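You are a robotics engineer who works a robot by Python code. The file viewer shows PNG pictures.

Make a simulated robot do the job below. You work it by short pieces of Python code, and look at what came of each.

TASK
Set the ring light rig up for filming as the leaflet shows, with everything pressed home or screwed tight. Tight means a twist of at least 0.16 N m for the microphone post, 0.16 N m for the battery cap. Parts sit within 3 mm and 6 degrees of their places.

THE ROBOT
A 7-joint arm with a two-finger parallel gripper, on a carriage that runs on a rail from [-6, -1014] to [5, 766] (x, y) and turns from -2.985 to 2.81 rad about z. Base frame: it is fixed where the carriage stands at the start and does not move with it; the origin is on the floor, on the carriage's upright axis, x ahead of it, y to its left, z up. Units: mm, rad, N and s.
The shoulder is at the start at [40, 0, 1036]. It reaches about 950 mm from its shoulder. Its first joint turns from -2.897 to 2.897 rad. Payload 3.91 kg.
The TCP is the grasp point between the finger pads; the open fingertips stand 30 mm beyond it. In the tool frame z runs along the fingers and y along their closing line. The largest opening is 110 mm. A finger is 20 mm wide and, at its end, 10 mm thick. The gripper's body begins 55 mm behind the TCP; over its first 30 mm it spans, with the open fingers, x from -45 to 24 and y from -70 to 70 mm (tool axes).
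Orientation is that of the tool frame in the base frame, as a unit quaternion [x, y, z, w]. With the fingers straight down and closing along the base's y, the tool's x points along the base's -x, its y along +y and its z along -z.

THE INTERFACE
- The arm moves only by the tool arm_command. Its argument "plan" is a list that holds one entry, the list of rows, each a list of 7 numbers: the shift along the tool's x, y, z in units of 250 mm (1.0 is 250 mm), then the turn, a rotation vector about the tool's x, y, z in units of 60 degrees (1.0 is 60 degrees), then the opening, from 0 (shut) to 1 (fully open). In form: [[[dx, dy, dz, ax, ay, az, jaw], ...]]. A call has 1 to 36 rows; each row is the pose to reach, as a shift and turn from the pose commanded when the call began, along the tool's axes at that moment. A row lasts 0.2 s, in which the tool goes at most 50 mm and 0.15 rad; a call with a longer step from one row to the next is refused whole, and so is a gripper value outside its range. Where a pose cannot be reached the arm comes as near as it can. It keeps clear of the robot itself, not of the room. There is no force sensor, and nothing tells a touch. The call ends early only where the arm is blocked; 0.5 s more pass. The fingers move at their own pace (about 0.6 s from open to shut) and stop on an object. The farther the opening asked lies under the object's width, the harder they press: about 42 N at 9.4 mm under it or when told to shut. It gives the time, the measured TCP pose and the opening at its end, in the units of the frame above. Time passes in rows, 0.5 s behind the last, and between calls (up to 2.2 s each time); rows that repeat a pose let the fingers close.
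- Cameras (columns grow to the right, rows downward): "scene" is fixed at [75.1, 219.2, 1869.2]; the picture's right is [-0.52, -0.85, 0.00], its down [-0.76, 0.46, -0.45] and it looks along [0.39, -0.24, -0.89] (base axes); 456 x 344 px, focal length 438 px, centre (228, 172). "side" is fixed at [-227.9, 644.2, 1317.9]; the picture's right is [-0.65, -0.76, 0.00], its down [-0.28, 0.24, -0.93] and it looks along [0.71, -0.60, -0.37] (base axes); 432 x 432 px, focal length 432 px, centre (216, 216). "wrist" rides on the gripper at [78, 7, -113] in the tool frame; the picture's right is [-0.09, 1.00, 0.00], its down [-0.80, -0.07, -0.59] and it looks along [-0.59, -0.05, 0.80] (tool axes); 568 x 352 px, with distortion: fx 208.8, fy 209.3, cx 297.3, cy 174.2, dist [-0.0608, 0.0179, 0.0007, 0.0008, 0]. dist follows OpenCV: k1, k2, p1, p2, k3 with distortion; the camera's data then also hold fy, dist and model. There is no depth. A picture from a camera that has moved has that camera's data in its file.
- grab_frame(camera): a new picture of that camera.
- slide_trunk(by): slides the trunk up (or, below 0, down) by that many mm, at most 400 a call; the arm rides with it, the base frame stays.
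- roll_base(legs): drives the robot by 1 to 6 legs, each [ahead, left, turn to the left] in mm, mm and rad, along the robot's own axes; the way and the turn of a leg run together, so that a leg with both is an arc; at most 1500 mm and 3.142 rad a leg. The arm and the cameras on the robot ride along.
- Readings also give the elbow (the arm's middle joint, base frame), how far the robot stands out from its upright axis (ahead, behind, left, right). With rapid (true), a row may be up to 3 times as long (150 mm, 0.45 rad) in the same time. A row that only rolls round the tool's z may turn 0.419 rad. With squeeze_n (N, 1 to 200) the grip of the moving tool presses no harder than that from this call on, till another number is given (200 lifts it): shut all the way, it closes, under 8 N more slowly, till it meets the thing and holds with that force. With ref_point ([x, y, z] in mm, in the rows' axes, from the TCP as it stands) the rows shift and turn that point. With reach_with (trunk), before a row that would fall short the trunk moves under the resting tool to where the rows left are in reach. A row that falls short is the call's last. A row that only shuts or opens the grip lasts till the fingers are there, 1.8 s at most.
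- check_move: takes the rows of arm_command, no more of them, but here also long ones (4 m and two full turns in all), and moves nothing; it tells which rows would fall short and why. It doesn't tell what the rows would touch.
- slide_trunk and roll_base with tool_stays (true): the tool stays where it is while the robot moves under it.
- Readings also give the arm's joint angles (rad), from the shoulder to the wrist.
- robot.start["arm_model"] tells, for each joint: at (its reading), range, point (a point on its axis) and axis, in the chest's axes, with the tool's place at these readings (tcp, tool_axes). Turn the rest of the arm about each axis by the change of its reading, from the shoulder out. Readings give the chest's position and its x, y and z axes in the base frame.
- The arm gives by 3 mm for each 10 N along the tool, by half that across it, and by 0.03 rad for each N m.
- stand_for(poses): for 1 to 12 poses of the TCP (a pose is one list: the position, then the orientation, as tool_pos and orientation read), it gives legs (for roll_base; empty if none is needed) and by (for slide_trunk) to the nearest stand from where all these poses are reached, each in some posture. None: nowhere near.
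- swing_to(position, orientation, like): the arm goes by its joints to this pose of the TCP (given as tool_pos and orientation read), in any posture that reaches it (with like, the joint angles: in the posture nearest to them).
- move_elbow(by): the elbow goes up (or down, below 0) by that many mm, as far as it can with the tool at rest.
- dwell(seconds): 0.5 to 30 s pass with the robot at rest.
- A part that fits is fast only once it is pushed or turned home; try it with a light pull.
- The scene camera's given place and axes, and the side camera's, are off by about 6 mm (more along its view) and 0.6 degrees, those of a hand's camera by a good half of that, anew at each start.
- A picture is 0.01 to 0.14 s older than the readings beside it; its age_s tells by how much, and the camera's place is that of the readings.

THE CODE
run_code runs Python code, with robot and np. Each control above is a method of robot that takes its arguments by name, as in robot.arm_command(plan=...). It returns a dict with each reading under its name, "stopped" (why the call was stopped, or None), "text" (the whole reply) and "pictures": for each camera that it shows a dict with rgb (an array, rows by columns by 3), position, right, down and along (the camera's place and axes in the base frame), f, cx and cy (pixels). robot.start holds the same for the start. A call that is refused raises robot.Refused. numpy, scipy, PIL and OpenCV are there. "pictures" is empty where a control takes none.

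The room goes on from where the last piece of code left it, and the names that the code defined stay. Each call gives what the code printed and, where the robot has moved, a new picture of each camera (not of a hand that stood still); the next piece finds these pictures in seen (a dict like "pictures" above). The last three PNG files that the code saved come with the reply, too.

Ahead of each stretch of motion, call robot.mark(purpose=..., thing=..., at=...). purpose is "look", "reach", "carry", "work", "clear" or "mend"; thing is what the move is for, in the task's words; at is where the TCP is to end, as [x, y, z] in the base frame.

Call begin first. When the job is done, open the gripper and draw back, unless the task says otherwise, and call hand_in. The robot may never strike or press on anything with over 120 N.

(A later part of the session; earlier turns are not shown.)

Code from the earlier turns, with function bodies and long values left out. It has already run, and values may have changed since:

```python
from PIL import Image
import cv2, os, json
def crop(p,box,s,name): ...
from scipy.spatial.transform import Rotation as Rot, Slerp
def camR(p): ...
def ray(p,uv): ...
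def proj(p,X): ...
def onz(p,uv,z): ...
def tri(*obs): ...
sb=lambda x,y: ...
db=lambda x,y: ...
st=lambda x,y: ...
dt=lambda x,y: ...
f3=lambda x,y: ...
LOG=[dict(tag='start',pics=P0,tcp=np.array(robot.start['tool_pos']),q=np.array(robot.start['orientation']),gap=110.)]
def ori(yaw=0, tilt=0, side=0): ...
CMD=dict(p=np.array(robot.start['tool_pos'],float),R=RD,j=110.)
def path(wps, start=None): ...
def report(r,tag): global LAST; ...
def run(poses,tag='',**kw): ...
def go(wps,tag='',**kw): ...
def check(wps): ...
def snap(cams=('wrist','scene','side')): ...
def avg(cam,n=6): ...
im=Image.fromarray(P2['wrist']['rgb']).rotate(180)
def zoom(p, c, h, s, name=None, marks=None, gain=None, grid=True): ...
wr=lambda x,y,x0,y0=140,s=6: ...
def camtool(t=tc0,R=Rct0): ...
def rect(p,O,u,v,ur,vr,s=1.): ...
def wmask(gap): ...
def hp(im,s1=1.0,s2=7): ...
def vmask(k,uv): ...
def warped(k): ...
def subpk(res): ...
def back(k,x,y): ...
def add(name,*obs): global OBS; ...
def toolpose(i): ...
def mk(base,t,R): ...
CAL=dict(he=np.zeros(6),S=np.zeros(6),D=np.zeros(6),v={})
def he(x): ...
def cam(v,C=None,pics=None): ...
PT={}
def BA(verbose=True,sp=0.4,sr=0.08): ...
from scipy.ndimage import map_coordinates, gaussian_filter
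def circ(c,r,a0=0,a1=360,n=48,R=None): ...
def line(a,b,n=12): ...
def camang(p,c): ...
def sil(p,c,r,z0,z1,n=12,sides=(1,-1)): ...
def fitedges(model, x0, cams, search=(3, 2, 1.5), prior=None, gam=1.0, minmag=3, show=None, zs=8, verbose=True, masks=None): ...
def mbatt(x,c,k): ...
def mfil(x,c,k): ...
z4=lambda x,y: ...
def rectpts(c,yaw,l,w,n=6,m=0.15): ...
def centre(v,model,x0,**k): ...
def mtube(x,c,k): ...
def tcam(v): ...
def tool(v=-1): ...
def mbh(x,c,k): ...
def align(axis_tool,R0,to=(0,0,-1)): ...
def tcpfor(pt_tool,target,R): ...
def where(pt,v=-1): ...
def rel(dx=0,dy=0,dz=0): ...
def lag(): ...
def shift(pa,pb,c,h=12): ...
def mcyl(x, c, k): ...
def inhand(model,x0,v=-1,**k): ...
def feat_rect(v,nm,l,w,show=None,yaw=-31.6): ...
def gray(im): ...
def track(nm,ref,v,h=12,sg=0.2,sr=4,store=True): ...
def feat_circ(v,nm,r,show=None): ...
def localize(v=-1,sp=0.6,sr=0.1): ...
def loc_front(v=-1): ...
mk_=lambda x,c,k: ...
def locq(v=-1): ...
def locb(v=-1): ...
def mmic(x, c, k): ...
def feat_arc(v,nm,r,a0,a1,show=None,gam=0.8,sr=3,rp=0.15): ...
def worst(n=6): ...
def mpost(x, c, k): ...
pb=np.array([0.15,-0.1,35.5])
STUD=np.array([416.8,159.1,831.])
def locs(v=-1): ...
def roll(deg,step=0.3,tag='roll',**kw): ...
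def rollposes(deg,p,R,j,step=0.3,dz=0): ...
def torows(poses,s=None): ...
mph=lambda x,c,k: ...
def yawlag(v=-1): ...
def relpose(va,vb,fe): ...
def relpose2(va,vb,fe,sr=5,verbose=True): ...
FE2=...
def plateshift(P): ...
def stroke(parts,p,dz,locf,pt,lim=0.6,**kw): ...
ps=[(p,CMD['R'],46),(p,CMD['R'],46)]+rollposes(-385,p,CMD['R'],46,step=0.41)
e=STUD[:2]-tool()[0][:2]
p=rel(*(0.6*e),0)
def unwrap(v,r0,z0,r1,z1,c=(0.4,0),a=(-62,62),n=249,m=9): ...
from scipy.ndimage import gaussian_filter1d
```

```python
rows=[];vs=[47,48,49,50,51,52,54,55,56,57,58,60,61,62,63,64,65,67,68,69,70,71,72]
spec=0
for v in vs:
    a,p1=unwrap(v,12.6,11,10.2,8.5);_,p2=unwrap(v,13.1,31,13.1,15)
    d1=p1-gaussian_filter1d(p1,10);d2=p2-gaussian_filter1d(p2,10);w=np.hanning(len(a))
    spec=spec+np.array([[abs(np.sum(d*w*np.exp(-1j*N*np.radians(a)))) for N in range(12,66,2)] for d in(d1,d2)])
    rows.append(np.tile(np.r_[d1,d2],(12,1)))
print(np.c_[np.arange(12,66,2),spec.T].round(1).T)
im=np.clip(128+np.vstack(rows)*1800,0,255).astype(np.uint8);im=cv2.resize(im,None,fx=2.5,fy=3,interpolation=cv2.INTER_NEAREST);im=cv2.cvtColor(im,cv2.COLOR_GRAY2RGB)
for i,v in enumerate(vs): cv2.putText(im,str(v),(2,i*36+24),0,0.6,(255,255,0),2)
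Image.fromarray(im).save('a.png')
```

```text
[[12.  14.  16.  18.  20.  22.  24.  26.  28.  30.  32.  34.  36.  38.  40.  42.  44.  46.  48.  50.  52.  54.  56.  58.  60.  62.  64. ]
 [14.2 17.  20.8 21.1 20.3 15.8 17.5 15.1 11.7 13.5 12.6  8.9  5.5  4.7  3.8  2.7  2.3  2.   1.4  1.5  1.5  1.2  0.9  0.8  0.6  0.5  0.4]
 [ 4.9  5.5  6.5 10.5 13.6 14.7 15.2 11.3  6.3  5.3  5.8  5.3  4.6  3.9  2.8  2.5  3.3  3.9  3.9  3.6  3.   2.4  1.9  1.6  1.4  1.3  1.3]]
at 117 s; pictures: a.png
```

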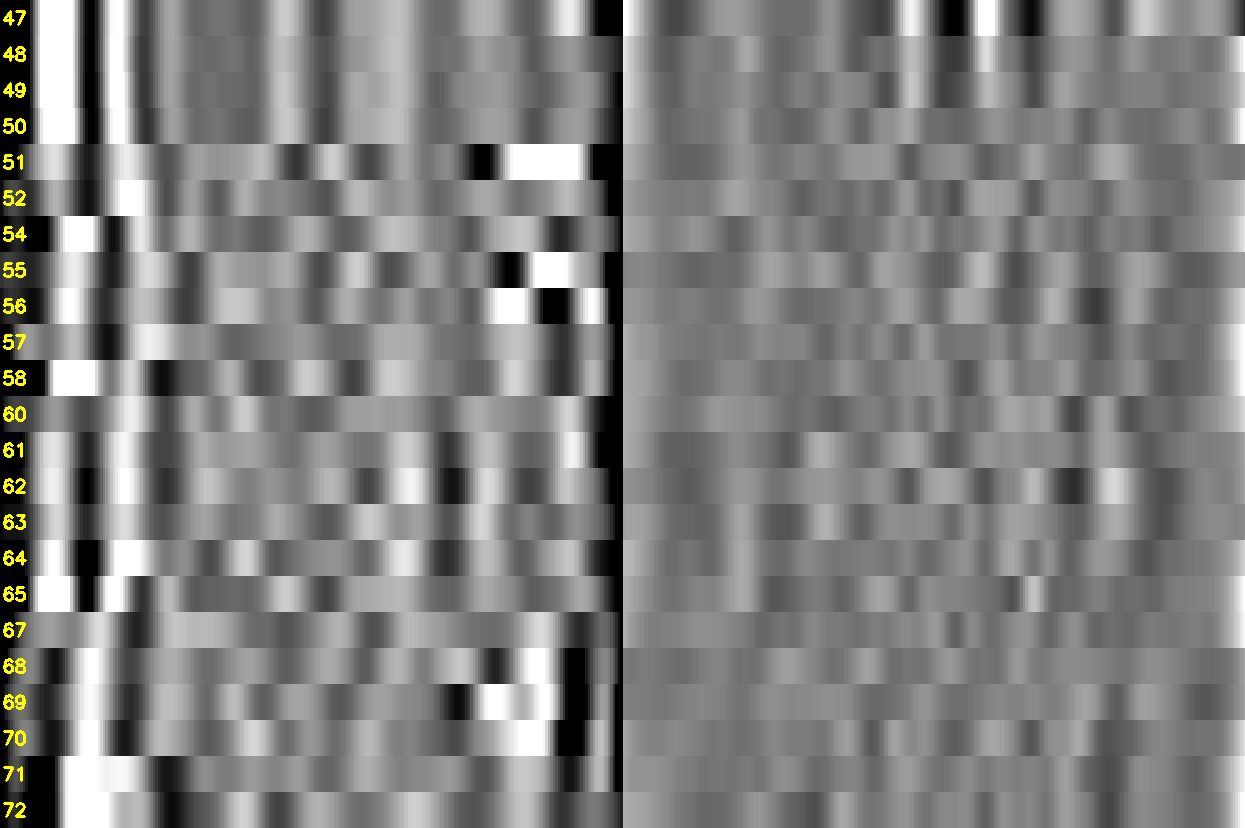

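```python
r=run([(CMD['p'],CMD['R'],0)]+rollposes(7.5,CMD['p'],CMD['R'],0,step=0.05),'snug',squeeze_n=28)
P=snap();relpose2(65,-1,FE2);print(plateshift(P))
def strips(vs,name='a.png'):
    rows=[]
    for v in vs:
        a,p1=unwrap(v,12.6,11,10.2,8.5);rows.append(np.tile(p1-gaussian_filter1d(p1,10),(12,1)))
    im=np.clip(128+np.vstack(rows)*1500,0,255).astype(np.uint8);im=cv2.resize(im,None,fx=4,fy=4,interpolation=cv2.INTER_NEAREST);im=cv2.cvtColor(im,cv2.COLOR_GRAY2RGB)
    for i,v in enumerate(vs): cv2.putText(im,str(v),(2,i*48+24),0,0.6,(255,255,0),2)
    Image.fromarray(im).save(name)
strips([50,58,65,69,70,71,72,73])
```

```text
[73] snug t=117.7 tcp=[415.6 159.4 855.5] err=[-0.8  0.3  0.8] rerr(deg)=[-0.35  -0.219  0.521] gap=25.6 stopped=None J=[-1.269, 0.784, -1.07, 2.182, 1.011, 0.812, 2.721]
73 n 9 corr [-0.217  0.507 -0.141  0.057  0.05   0.124] res [ 0.   0.2  0.  -0.   0.1 -0.1 -1.   0.   0.3  0.1  0.6 -1.1 -0.1 -0.3 -0.9  0.   0.6  1.2] | yawlag 0.65 tcp [416.605 159.13  854.8  ]
[ 0.012 -0.017]
at 118 s; pictures: scene, wrist, side, a.png
```

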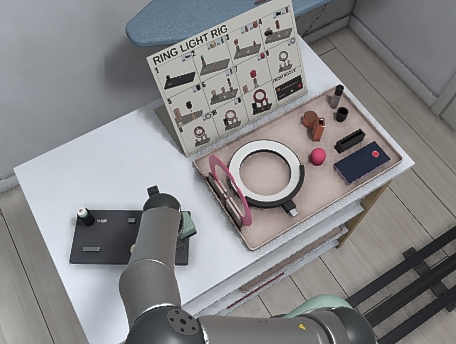

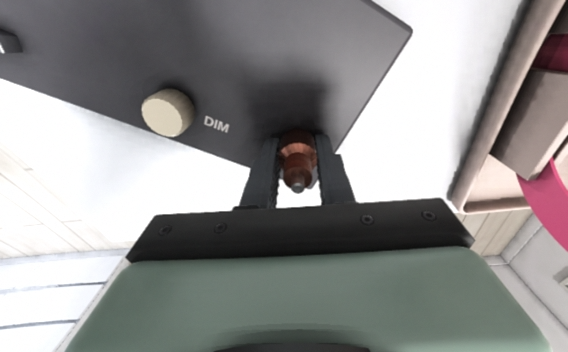

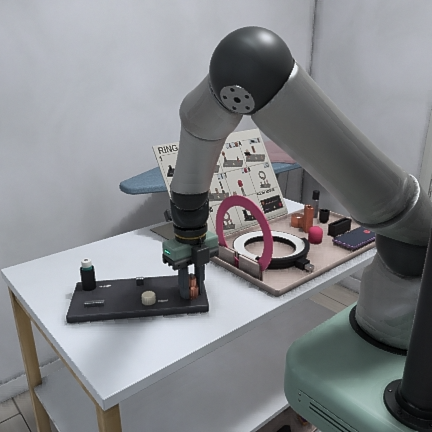

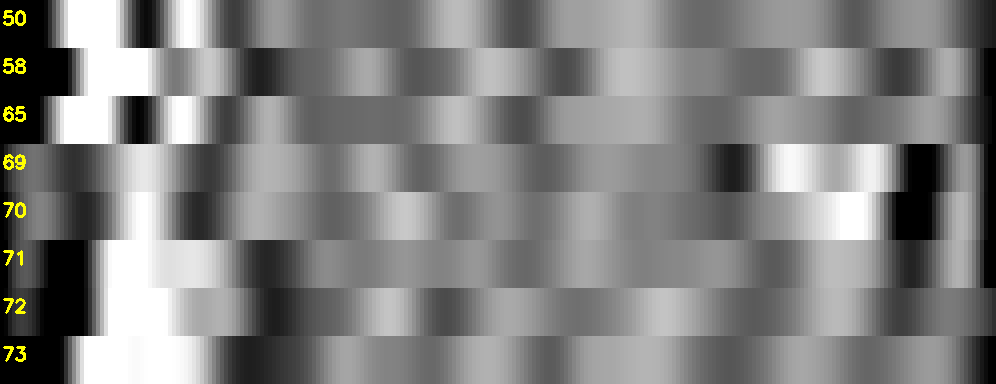

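```python
r=run([(CMD['p'],CMD['R'],0)]+rollposes(7.5,CMD['p'],CMD['R'],0,step=0.05),'snug',squeeze_n=38)
P=snap();relpose2(65,-1,FE2);print(plateshift(P))
strips([69,70,71,72,73,74])
```

```text
[74] snug t=118.7 tcp=[415.3 160.1 855. ] err=[-1.1  1.   0.3] rerr(deg)=[-0.239 -0.092  0.788] gap=25.8 stopped=None J=[-1.285, 0.812, -1.094, 2.182, 1.042, 0.838, 2.826]
74 n 5 corr [-0.005  0.609 -0.692  0.144 -0.496 -0.134] res [ 0.1  0.2  0.   0.3 -0.1 -0.7 -0.  -0.8 -0.   0.1] | yawlag 0.63 tcp [415.967 159.144 854.044]
[ 0.015 -0.02 ]
at 119 s; pictures: scene, wrist, side, a.png
```

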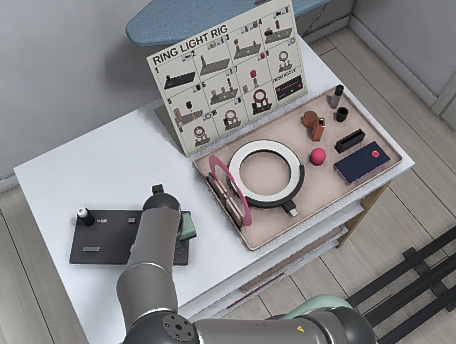

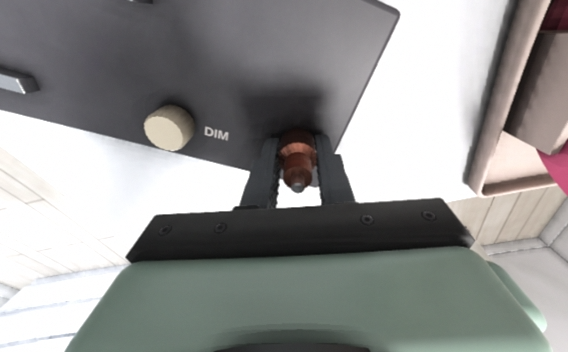

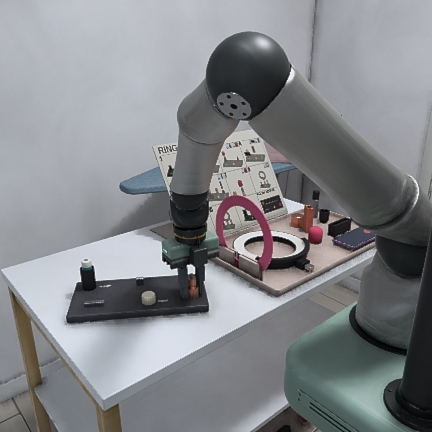

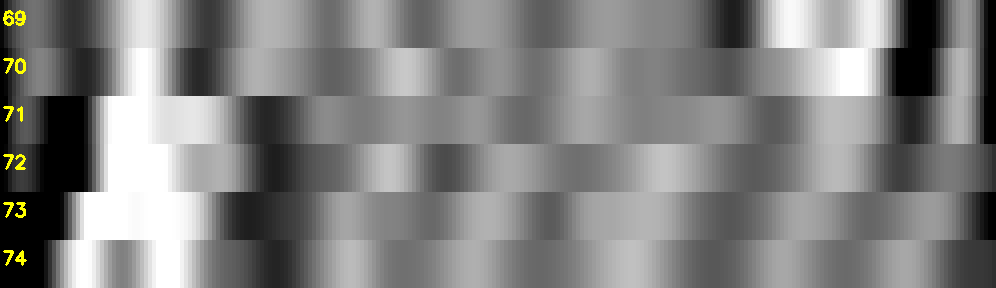

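```python
robot.mark(purpose='clear',thing='microphone post',at=[416.5,159,930])
r=go([dict(p=rel(),j=48,hold=1),dict(p=[416.5,159,930],R=ori(-175),v=25)],'post release',squeeze_n=200)
robot.mark(purpose='reach',thing='battery cap',at=[548.1,-350.6,840])
wp=[dict(p=[425,140,1065],R=ori(-148),b=60),dict(p=[520,-270,1075],R=ori(-45),j=54,b=80),dict(p=[548,-350.6,990],R=ori(-22),b=30),dict(p=[548,-350.6,935],R=ori(-15),v=25)]
r=go(wp,'cap hover')
P=snap()
zoom(P['wrist'],(284,110),(180,110),4,'a.png',gain=0.9,marks=[proj(cam(-1),circ([548.1,-350.6,836],19.4))])
```

```text
[75] post release t=121.2 tcp=[419.4 159.3 926.7] err=[ 2.9  0.3 -3.3] rerr(deg)=[ 0.005 -0.114  0.044] gap=47.6 stopped=None J=[-1.372, 0.663, -1.223, 2.145, 0.815, 0.918, 2.717]
[76] cap hover t=126.1 tcp=[ 547.  -350.2  935. ] err=[-1.   0.4  0. ] rerr(deg)=[ 0.242  0.084 -0.061] gap=53.6 stopped=None J=[0.248, 0.829, -0.602, 1.351, 0.485, 1.114, -0.651]
at 126 s; pictures: scene, wrist, side, a.png
```

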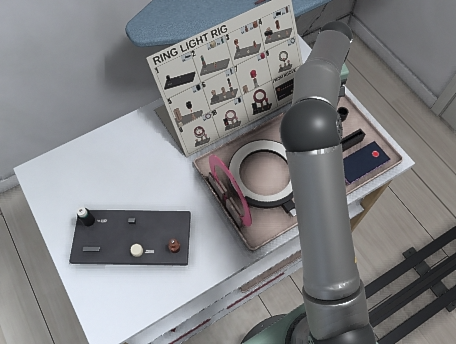

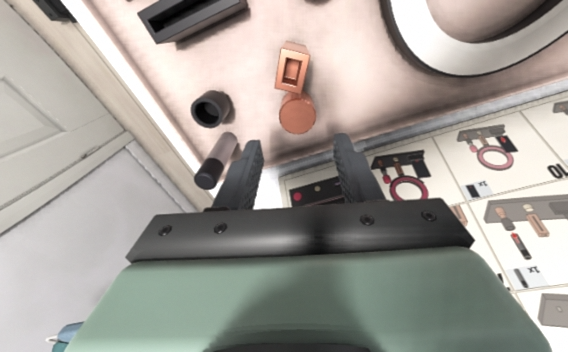

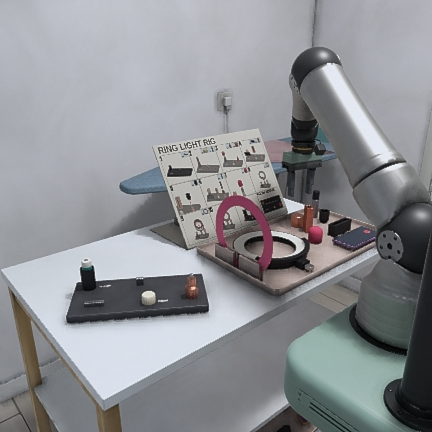

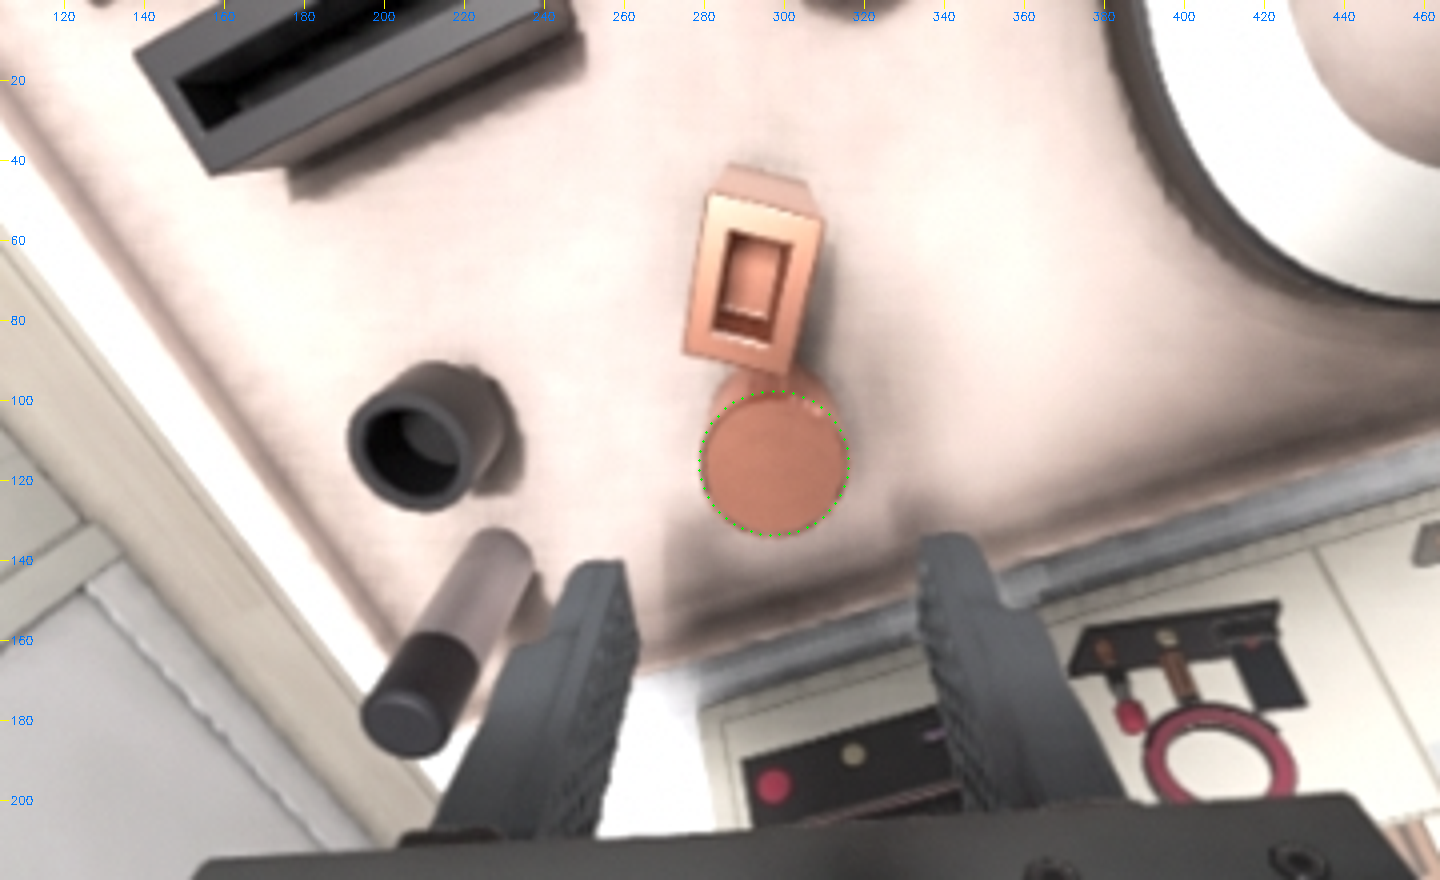

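```python
def loct(v=-1):
    if v<0:v+=len(LOG)
    feat_arc(v,'holder',15.8,80,280,sr=2,rp=.2,gam=1.5);feat_arc(v,'mic',10.6,85,275);localize(v)
feat_arc(76,'cap',19.4,80,280);loct(76);print(tool()[0])
r=go([dict(p=[548.4,-350.8,870],v=25,b=5),dict(p=[548.4,-350.8,840.3],v=13)],'cap pre')
P=snap();feat_arc(len(LOG)-1,'holder',15.8,80,280,sr=2,rp=.2,gam=1.5);localize();print(tool()[0])
zoom(P['wrist'],(298,140),(70,70),7,'a.png',gain=0.8,marks=[proj(cam(-1),circ([548.1,-350.6,836],19.4))])
```

```text
loc 76 [-0.726  0.118  0.355 -0.021  0.049  0.037] res [-0.1 -1.8  0.4 -0.2 -0.3  1.5]
[ 546.172 -350.282  934.935]
[77] cap pre t=127.4 tcp=[ 548.8 -350.1  838.6] err=[ 0.4  0.7 -1.7] rerr(deg)=[ 0.129  0.099 -0.174] gap=53.6 stopped=None J=[0.283, 0.956, -0.529, 1.382, 0.534, 0.948, -0.677]
loc 77 [ 0.091  0.359 -0.34   0.013 -0.006 -0.003] res [ 0.2 -0.1]
[ 549.002 -350.032  838.909]
at 127 s; pictures: scene, wrist, side, a.png
```

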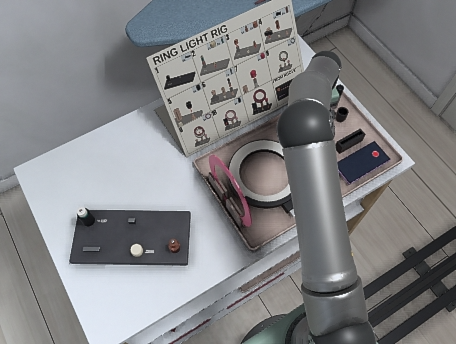

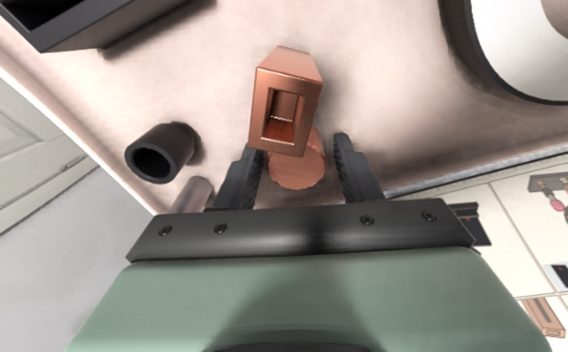

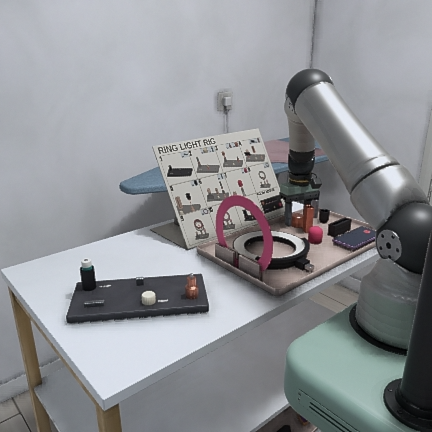

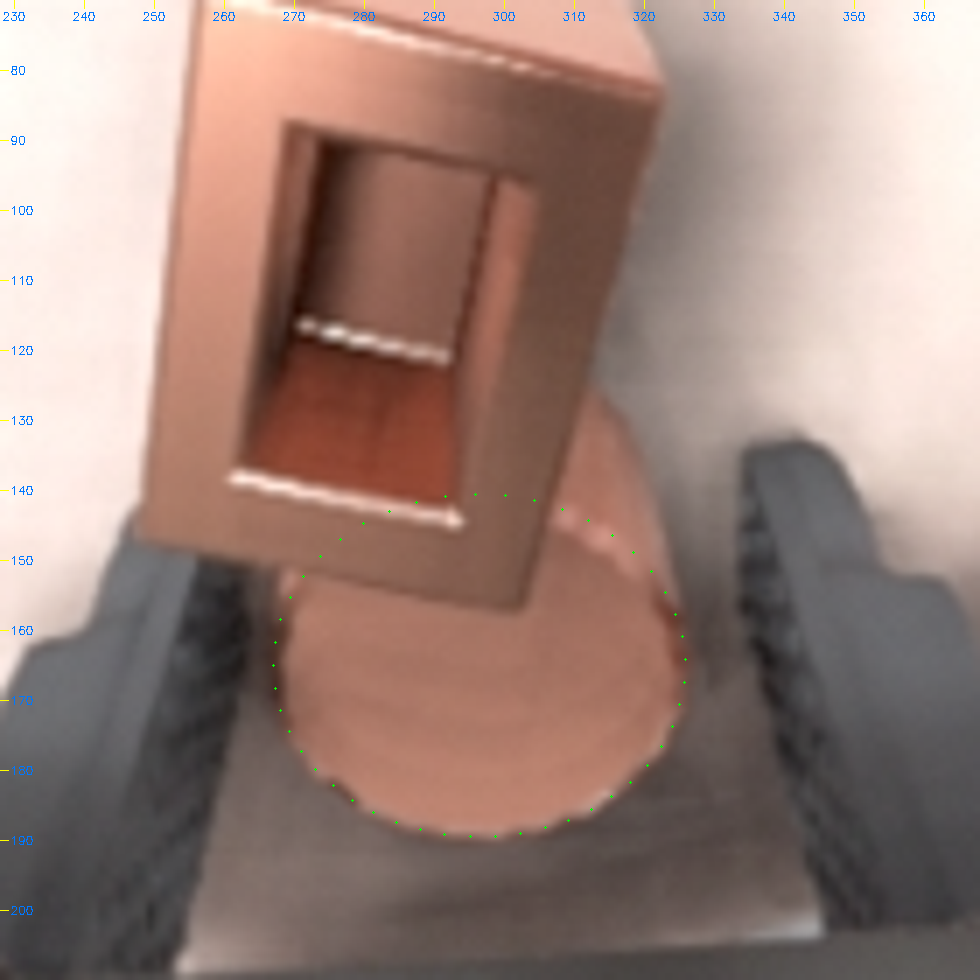

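```python
p=rel(-0.7,-0.4,0)
r=run([(p,CMD['R'],52),(p,CMD['R'],0)],'cap grip',squeeze_n=14)
P=snap();feat_arc(len(LOG)-1,'holder',15.8,80,280,sr=2,rp=.2,gam=1.5);localize();print(tool()[0]);zcap=tool()[0][2]-803.2
wp=[dict(p=[549,-351,975],v=30,b=40),dict(p=[555,-220,1075],R=ori(25),b=70),dict(p=[585,200,1080],R=ori(140),b=70),dict(p=[594.7,312,1030],R=ori(175),b=30),dict(p=[594.7,312,975],R=ori(185),v=25)]
check(wp)
robot.mark(purpose='carry',thing='battery cap',at=[594.7,312,900])
r=go(wp,'cap over tube')
P=snap();print(r['text'].split('\n')[6])
zoom(P['wrist'],(284,110),(180,110),4,'a.png',gain=0.8,marks=[proj(cam(-1),np.array([PT[k] for k in('+','rail','tab')])),proj(cam(-1),circ([594.7,312,868.5],15.2))])
```

```text
[78] cap grip t=129.3 tcp=[ 548.8 -349.6  839.2] err=[ 1.1  1.6 -1.1] rerr(deg)=[ 0.129  0.099 -0.174] gap=37.9 stopped=None J=[0.283, 0.955, -0.529, 1.384, 0.534, 0.949, -0.677]
loc 78 [-0.152 -0.535  0.492 -0.018  0.008  0.003] res [-0.2  0.1]
[ 548.745 -349.876  839.682]
every row is in reach
[79] cap over tube t=136.3 tcp=[594.  312.7 973.8] err=[-0.7  0.7 -1.2] rerr(deg)=[-0.114 -0.005  0.044] gap=37.6 stopped=None J=[-0.41, 0.773, 0.183, 1.204, -0.141, 1.176, -2.634]
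joints allow a turn about the tool's z of: [6.283, -0.524]
at 136 s; pictures: scene, wrist, side, a.png
```

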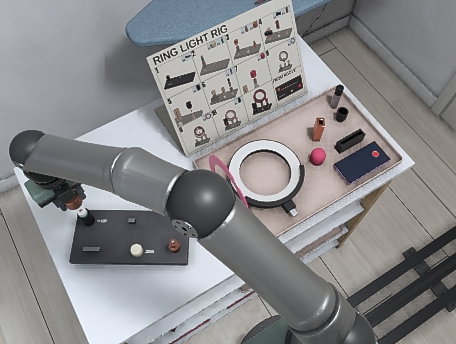

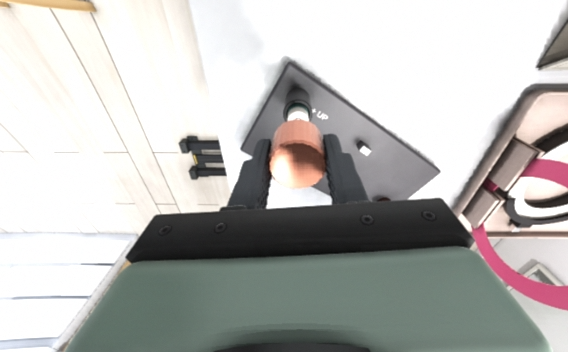

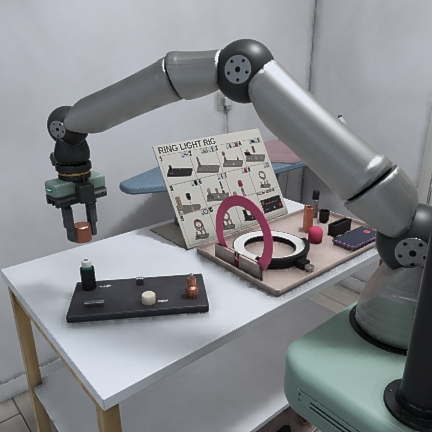

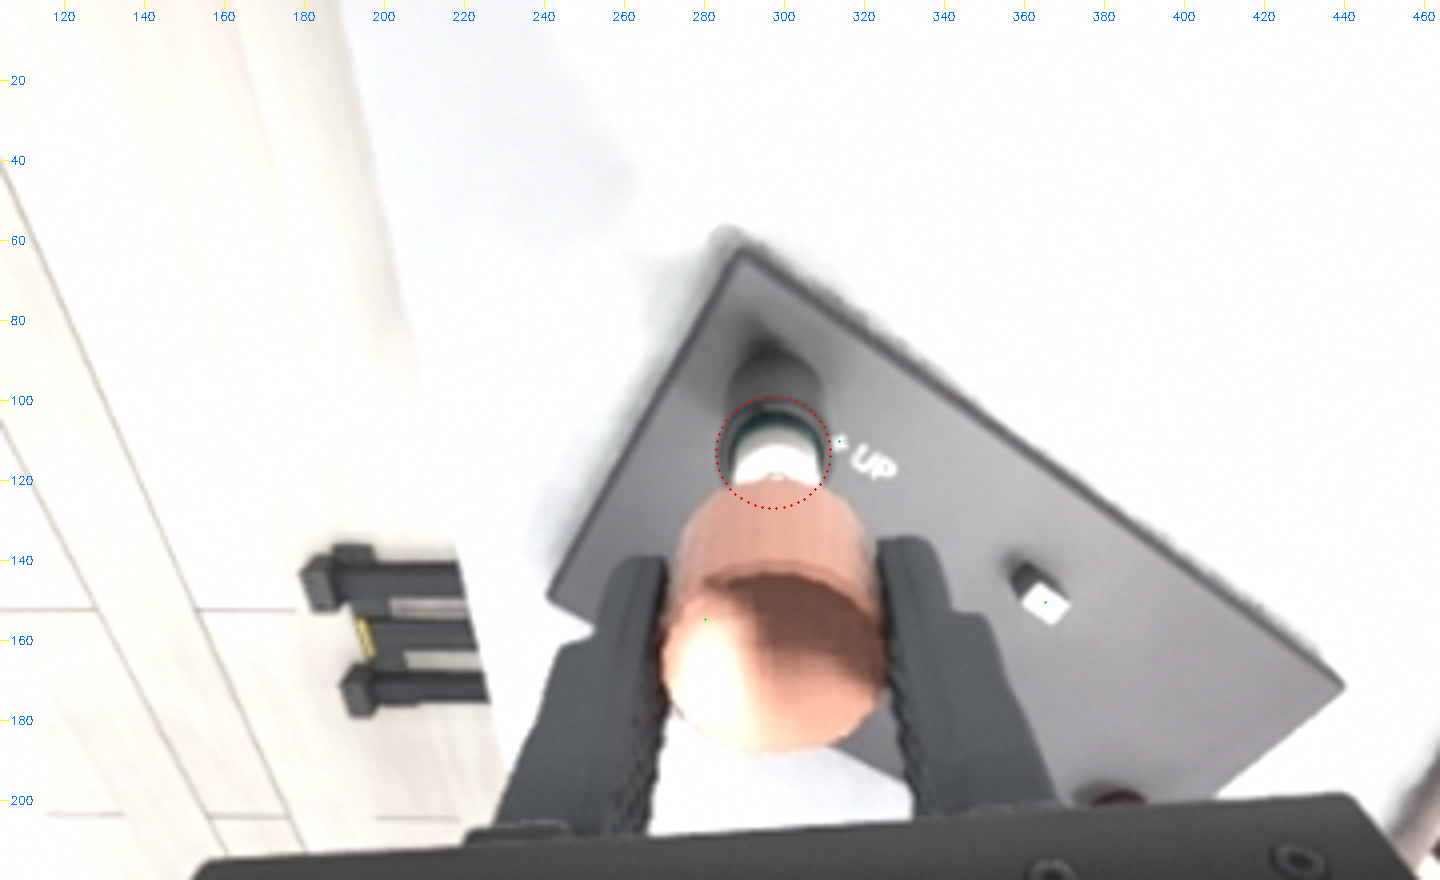

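```python
v=79
print(track('+',7,v,6),feat_rect(v,'tab',15.4,9.5))
BA(False);print(CAL['he'],CAL['v'][79],{k:PT[k] for k in('stud','DIM','+','tab','rail')});worst()
def mtube2(x,c,k):
    a=camang(c,[x[0],x[1],0])
    o=[circ([x[0],x[1],x[5]],x[4],a-75,a+75,14)]
    if k==0: return o+[circ(x[:3],x[3],0,350,30),circ(x[:3],x[4],a+100,a+260,14)]
    return o+[circ(x[:3],x[4],a-40,a+40,10)]
xt=fitedges(mtube2,[594.7,312,868.5,11.2,15.2,819.4],[cam(6),cam(7),cam(37),cam(79)],gam=0.6,search=(2,1.5),show='a.png')
mch=lambda x,c,k:[circ([x[0],x[1],zcap],x[2],-70,70,24),circ([x[3],x[4],zcap-32.8],x[2],115,245,24)]
xc=inhand(mch,[0,0,19.3,0,0],prior=[2,2,0.15,2,2],show='b.png');print(zcap,tool()[0])
```

```text
(array([-0.465, -0.651]), 0.84) [531.187 218.51  -32.09   16.034   9.901]
[ 0.285  0.391  1.385  0.065  0.155 -0.217] [ 0.056  0.182  0.029  0.019 -0.003  0.012] {'stud': array([416.833, 159.015, 831.14 ]), 'DIM': array([441.597, 216.795, 819.489]), '+': array([581.218, 290.632, 820.023]), 'tab': array([531.637, 218.755, 837.138]), 'rail': array([519.652, 335.618, 829.008])}
[(1.01, 'post tip', 4), (0.9, 'plate FL', 'S'), (0.75, 'tube top', 'S'), (0.61, 'stud', 'S'), (0.56, 'post tip', 44), (0.53, 'pole top', 'D')]
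fit [594.649 311.6   869.55   11.112  15.243 819.64 ] sd [0.096 0.073 0.329 0.106 0.074 0.505] n [57, 24, 22, 22] med px 0.15
fit [ 0.868 -0.121 19.421  0.685 -0.705] sd [0.257 0.102 0.169 0.268 0.132] n [45] med px 0.2
36.48166175219137 [595.293 311.976 973.499]
at 136 s; pictures: a.png, b.png
```

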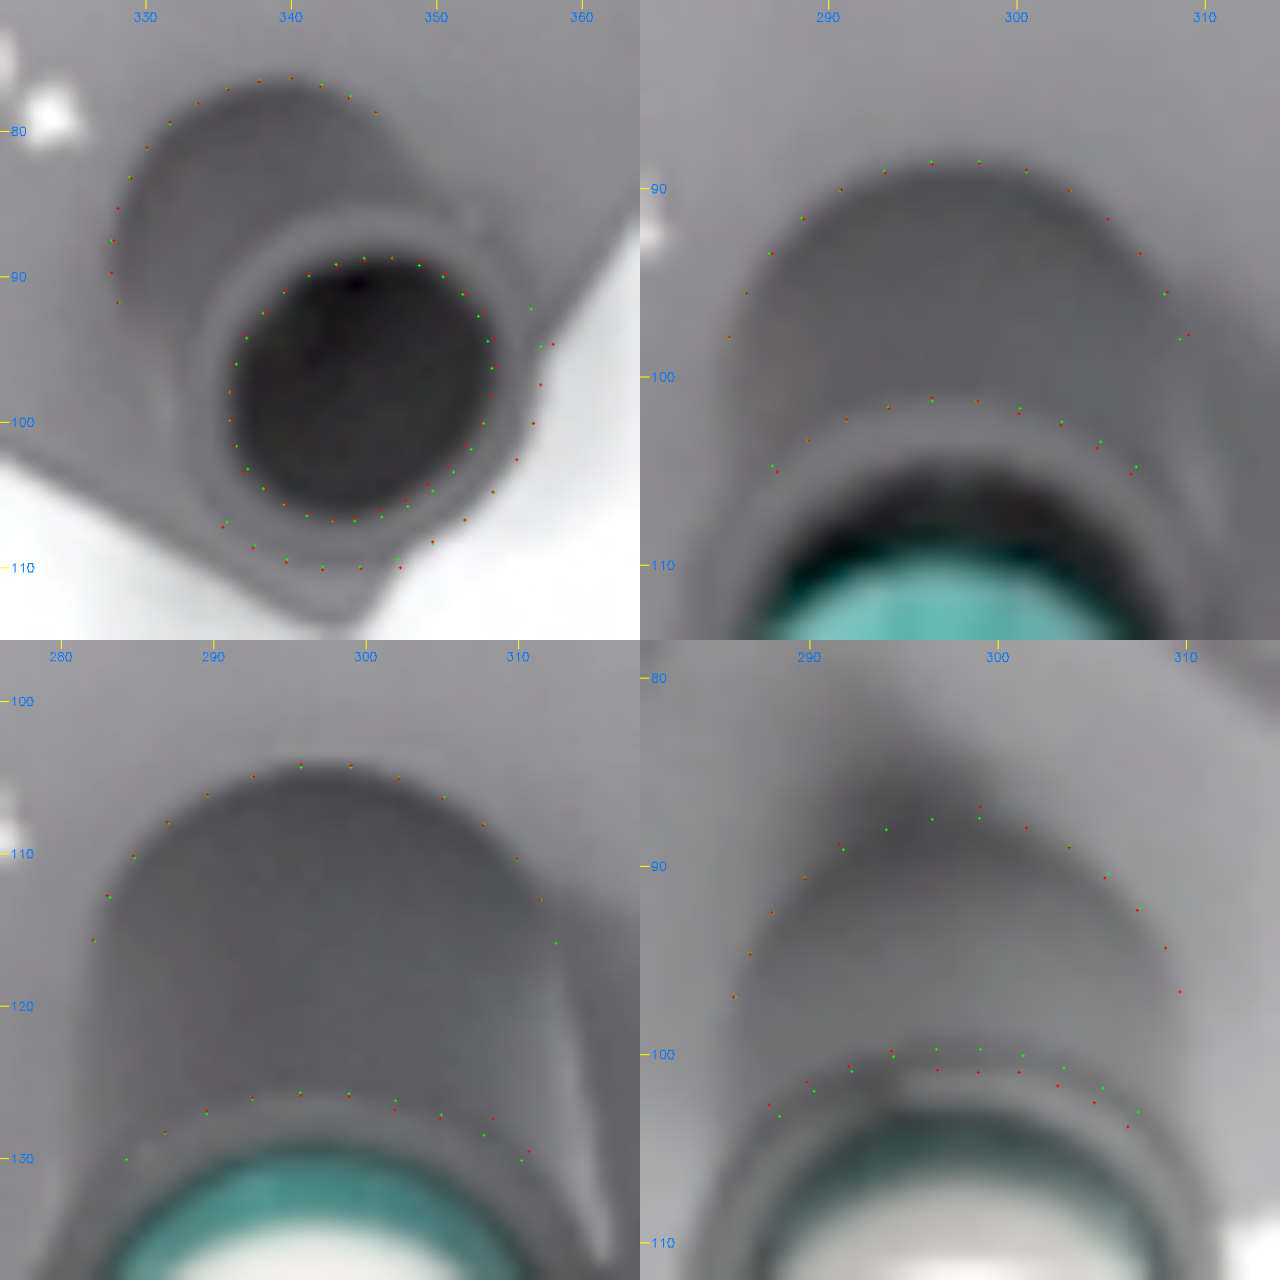

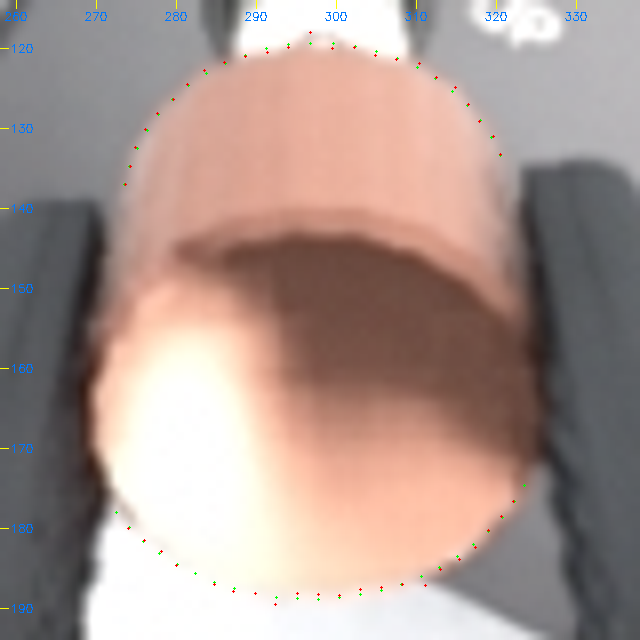

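```python
cb=np.array([0.8,-0.2,36.5]);TUBE=np.array([594.65,311.6,869.5])
p=tcpfor(cb,TUBE+[0,0,3],CMD['R'])+[-0.5,0,0.3]
r=go([dict(p=p+[0,0,22],v=20,b=3),dict(p=p,v=8)],'cap rim')
P=snap();locs();print(where(cb))
zoom(P['wrist'],(300,130),(90,70),6,'a.png',gain=0.8,marks=[proj(cam(-1),np.array([PT[k] for k in('+','rail','tab')])),proj(cam(-1),circ([*TUBE[:2],819.6],15.2))])
```

```text
[80] cap rim t=137.8 tcp=[594.2 312.3 908.3] err=[ 0.83   0.969 -1.   ] rerr(deg)=[-0.114 -0.005  0.044] gap=37.6 stopped=None J=[-0.408, 0.841, 0.183, 1.269, -0.161, 1.045, -2.616]
[595.375 311.203 872.107]
at 138 s; pictures: scene, wrist, side, a.png
```

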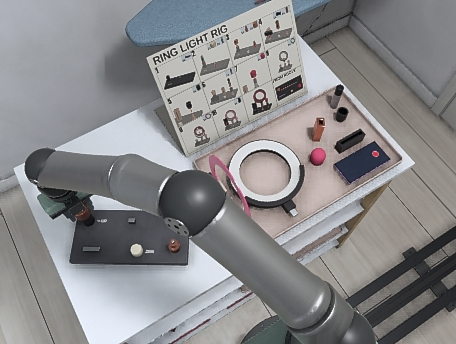

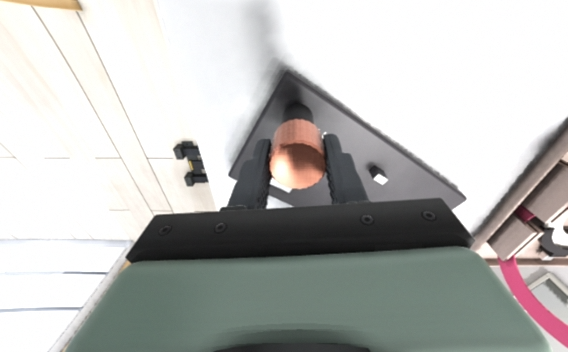

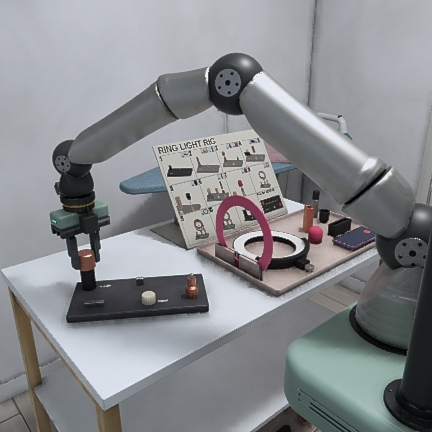

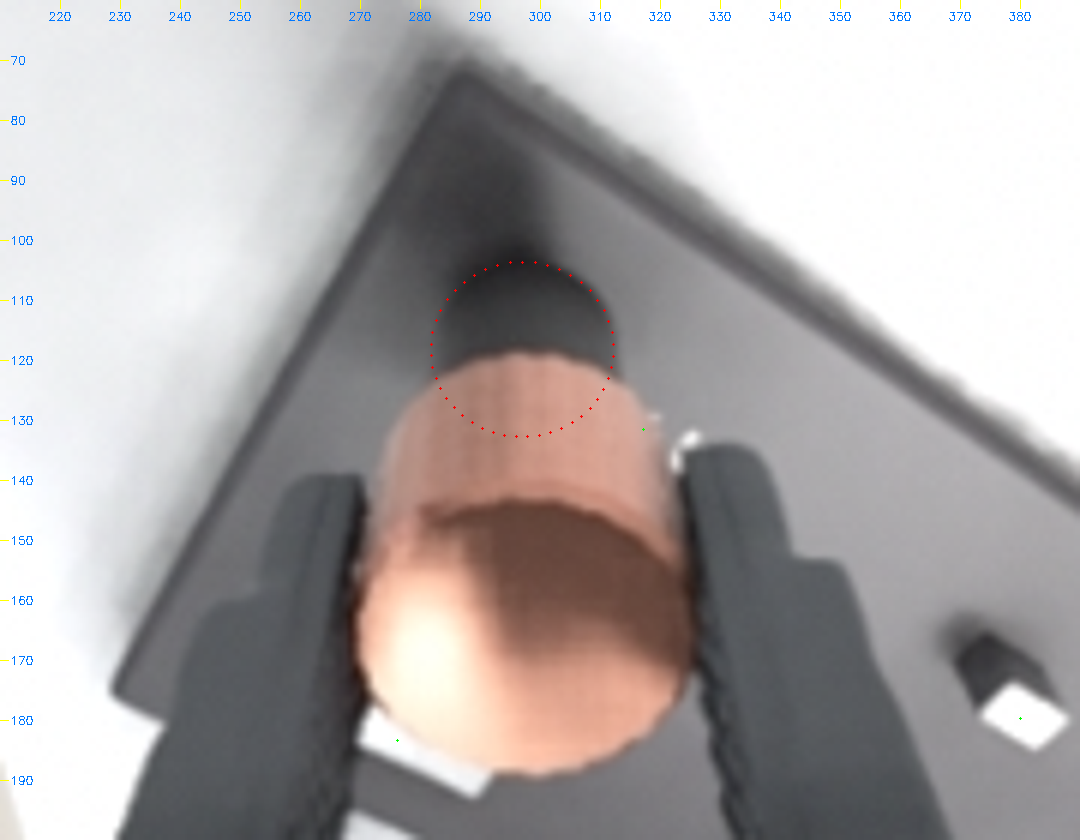

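```python
PT['tubebase']=np.array([594.65,311.6,819.6])
def locc(v=-1):
    if v<0:v+=len(LOG)
    feat_arc(v,'tubebase',15.24,-80,80,gam=0.6,sr=2,rp=0.05)
    c=cam(v);m=wmask(LOG[v]['gap'])
    for nm,l,w in(('tab',15.6,9.6),('rail',39.8,9.6)):
        u=proj(c,circ(PT[nm],l/2,n=12))
        if (u[:,0]>2).all() and (u[:,0]<565).all() and (u[:,1]>2).all() and (u[:,1]<200).all() and ((u[:,0]<225)|(u[:,0]>368)|(u[:,1]<115)).all(): feat_rect(v,nm,l,w)
    localize(v)
locc();e=TUBE[:2]-where(cb)[:2];print(where(cb),e)
r=go([dict(p=rel(*e,-0.6),v=3),dict(p=rel(*e,-7),v=2.2)],'cap on')
P=snap();locc();print(where(cb))
```

```text
loc 80 [-0.336  0.42  -0.071  0.012  0.009 -0.043] res [ 0.2 -0.1 -0.6  0.3]
[595.034 311.63  872.037] [-0.384 -0.03 ]
[81] cap on t=138.7 tcp=[592.9 311.7 901.3] err=[-0.087  0.399 -1.   ] rerr(deg)=[-0.114 -0.005 -0.071] gap=37.9 stopped=None J=[-0.422, 0.845, 0.159, 1.278, -0.14, 1.028, -2.628]
loc 81 [-0.661  0.552  0.142  0.012  0.022 -0.035] res [-0.   0.1 -0.4  0.3]
[594.117 311.258 865.091]
at 139 s; pictures: scene, wrist, side
```

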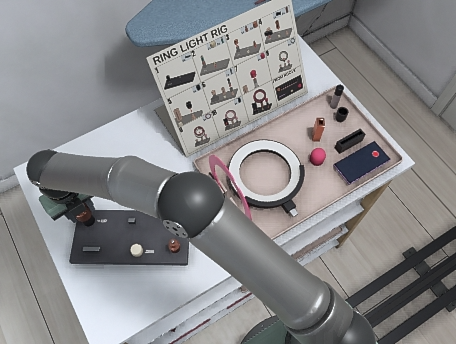

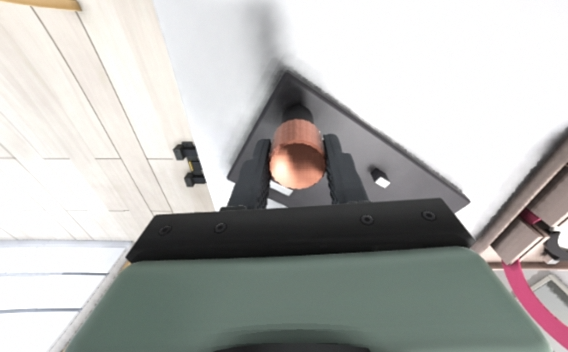

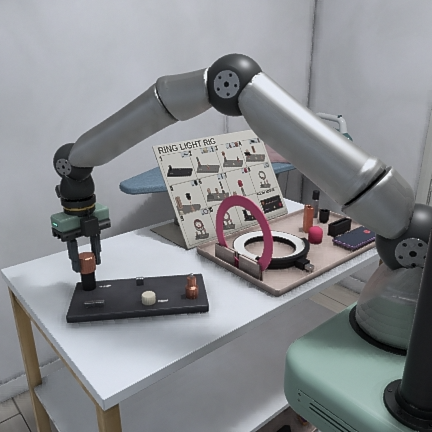

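```python
r=go([dict(p=rel(0.3,0.1,-4.5),v=2.3)],'cap thread')
P=snap();locc();print(where(cb),inhand(mch,[0.8,0,19.3,0.8,0],prior=[2,2,0.05,2,2],verbose=False))
```

```text
[82] cap thread t=139.3 tcp=[592.8 311.7 901.3] err=[-0.487  0.299  3.5  ] rerr(deg)=[-0.109 -0.119 -0.071] gap=37.9 stopped=None J=[-0.421, 0.845, 0.159, 1.278, -0.141, 1.028, -2.627]
loc 82 [-0.544  0.611  0.246  0.005  0.023 -0.042] res [-0.1 -0.1 -0.3  0.5]
[594.285 311.316 865.183] [ 1.174 -0.287 19.313  0.238 -1.34 ]
at 139 s; pictures: scene, wrist, side
```

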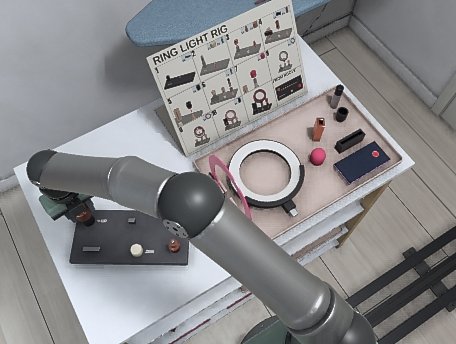

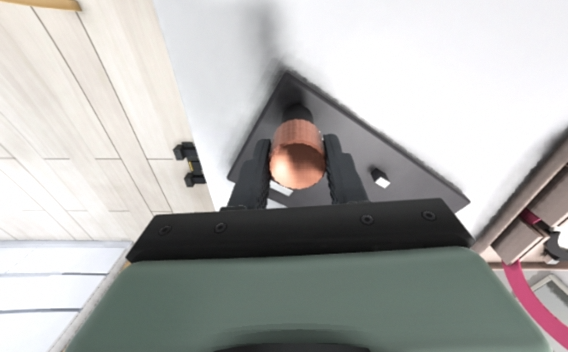

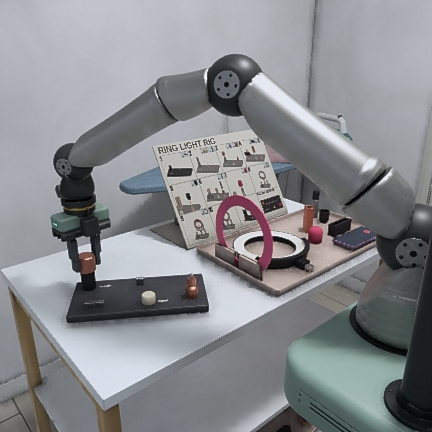

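```python
Image.fromarray(np.hstack([zoom(LOG[v]['pics']['wrist'],(298,152),(34,42),7,gain=1.0) for v in(80,81,82)])).save('b.png')
for v in(81,82): print(shift(LOG[80]['pics']['wrist'],LOG[v]['pics']['wrist'],(298,124),(16,7)),shift(LOG[80]['pics']['wrist'],LOG[v]['pics']['wrist'],(300,146),(16,6)))
REF=P
def turn(deg,axis_xy,ref,dz=0,step=0.3,tag='turn',**kw):
    # roll about the line through ref (tool axes); the first row also shifts ref onto axis_xy and by dz
    ref=np.array([ref[0],ref[1],0.]);R0=CMD['R'];c0=CMD['p']+R0.apply(ref);c1=np.array([axis_xy[0],axis_xy[1],c0[2]+dz])
    sh=R0.inv().apply(c1-c0)/250;a=np.radians(deg);a0=np.sign(a)*min(0.12,abs(a));n=int(np.ceil(abs(a-a0)/step))
    angs=[a0]+[a0+(a-a0)*(i+1)/n for i in range(n)]
    rows=[[*map(float,sh),0.,0.,float(t/(np.pi/3)),CMD['j']/110] for t in angs]
    r=robot.arm_command(plan=[rows],ref_point=list(map(float,ref)),**kw)
    R1=R0*Rot.from_rotvec([0,0,a]);CMD.update(p=c1-R1.apply(ref),R=R1);report(r,tag);return r
def pshift(P): return shift(REF['side'],P['side'],(200,303),(12,12))[:2]
robot.mark(purpose='work',thing='battery cap',at=[594.6,311.6,896])
AX=(594.4,311.4)
r=turn(90,AX,cb,dz=0.5)
P=snap();locc();print(where(cb),yawlag(),pshift(P))
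```

```text
[-0.026 -0.02   0.997] [-0.206  0.105  0.998]
[-0.082  0.027  0.997] [-0.248  0.115  0.998]
[83] turn t=141.0 tcp=[594.3 312.4 901.1] err=[0.169 0.22  2.8  ] rerr(deg)=[-0.239 -0.092 -0.056] gap=37.9 stopped=None J=[-0.621, 0.853, -0.183, 1.267, 0.155, 1.037, -1.239]
loc 83 [ 0.068  0.68   0.242  0.024 -0.003  0.   ] res [-0.   0.4]
[594.579 311.577 864.978] -0.022297537127018836 [0.047 0.122]
at 141 s; pictures: scene, wrist, side, b.png
```

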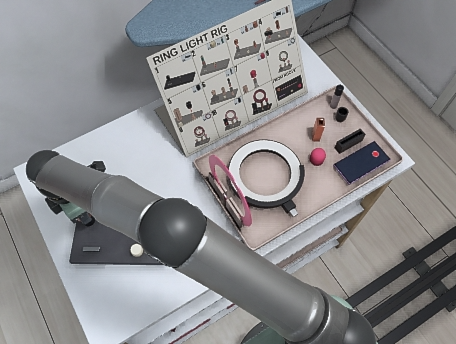

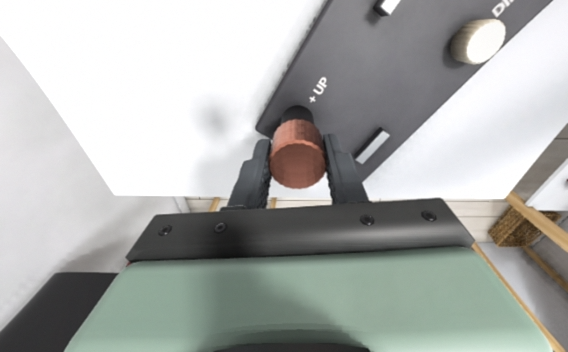

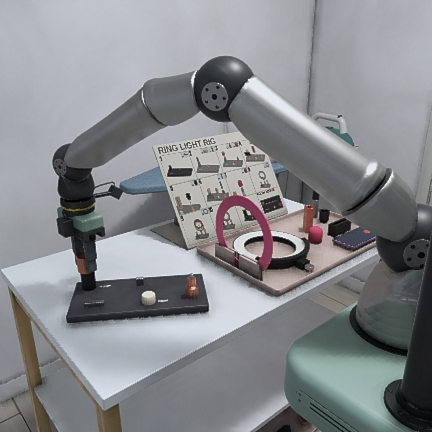

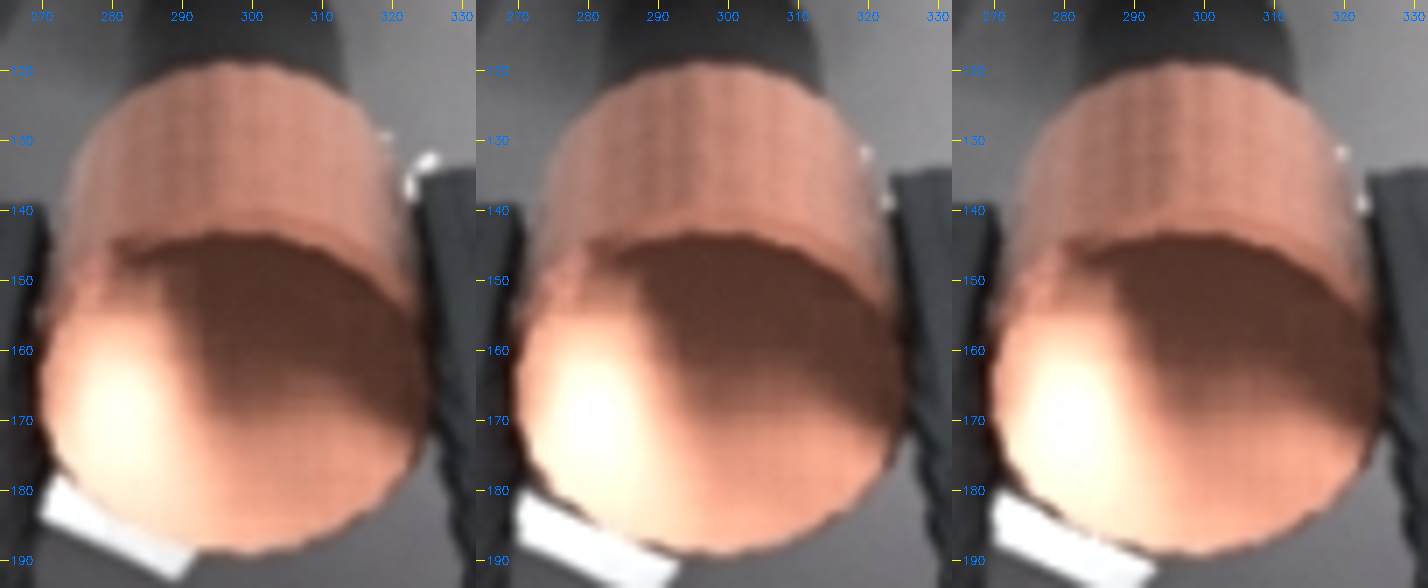

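```python
def locc(v=-1):
    if v<0:v+=len(LOG)
    feat_arc(v,'tubebase',15.24,-80,80,gam=0.6,sr=2,rp=0.05)
    c=cam(v);m=wmask(LOG[v]['gap'])
    def vis(X,r):
        u=proj(c,circ(X,r,n=12));return (u[:,0]>2).all() and (u[:,0]<565).all() and (u[:,1]>2).all() and (u[:,1]<200).all() and ((u[:,0]<225)|(u[:,0]>368)|(u[:,1]<115)).all()
    for nm,l,w in(('tab',15.6,9.6),('rail',39.8,9.6)):
        if vis(PT[nm],l/2): feat_rect(v,nm,l,w)
    if vis(PT['knob'],14): feat_arc(v,'knob',13.1,80,280,gam=1)
    if vis(PT['+'],4): track('+',7,v,5)
    localize(v)
locc();print(where(cb))
def capstroke(parts,dz,lim=0.5,**kw):
    for a in parts:
        r=turn(a,AX,cb,dz=dz,**kw);P=snap();locc();s=pshift(P)
        print('   part',where(cb),'yawlag',round(yawlag(),2),'plate',s)
        if yawlag()>lim or np.abs(s).max()>0.7 or r['stopped']: return False
    print(r['text'].split('\n')[6]);return True
print(capstroke([90,86,86],-0.3))
```

```text
loc 83 [ 0.191  0.552  1.162 -0.014  0.044 -0.045] res [ 0.1 -0.3  0.6  0.4 -0.8  0.3]
[594.672 311.425 865.898]
[84] turn t=142.5 tcp=[595.7 312.1 901.7] err=[0.52  0.431 3.7  ] rerr(deg)=[0.    0.    0.387] gap=37.9 stopped=None J=[-0.812, 0.909, -0.531, 1.269, 0.468, 1.086, 0.14]
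loc 84 [-0.021 -0.233 -0.021 -0.014  0.01   0.032] res [ 0.2 -0.3 -0.1  0.3 -0.1 -0.1]
   part [594.887 311.596 864.244] yawlag 0.41 plate [0.046 0.182]
[85] turn t=144.0 tcp=[595.  310.2 901. ] err=[ 0.277 -0.441  3.3  ] rerr(deg)=[0.074 0.087 0.245] gap=37.9 stopped=None J=[-0.944, 0.997, -0.806, 1.272, 0.723, 1.166, 1.501]
loc 85 [-0.245 -0.141  0.081 -0.016  0.045  0.137] res [-0.9 -0.3 -0.1 -0.8  1.   1.8]
   part [594.736 311.469 863.982] yawlag 0.43 plate [0.012 0.155]
[86] turn t=145.5 tcp=[593.5 312.3 899.3] err=[-0.165  1.275  1.9  ] rerr(deg)=[ 0.241 -0.088  0.326] gap=37.9 stopped=None J=[-1.049, 1.112, -1.061, 1.281, 0.963, 1.272, 2.89]
loc 86 [-0.11  -0.065  0.047 -0.002  0.004 -0.   ] res [0.  0.1]
   part [594.126 311.493 863.05 ] yawlag 0.39 plate [0.019 0.139]
joints allow a turn about the tool's z of: [0.175, -6.283]
True
at 145 s; pictures: scene, wrist, side
```

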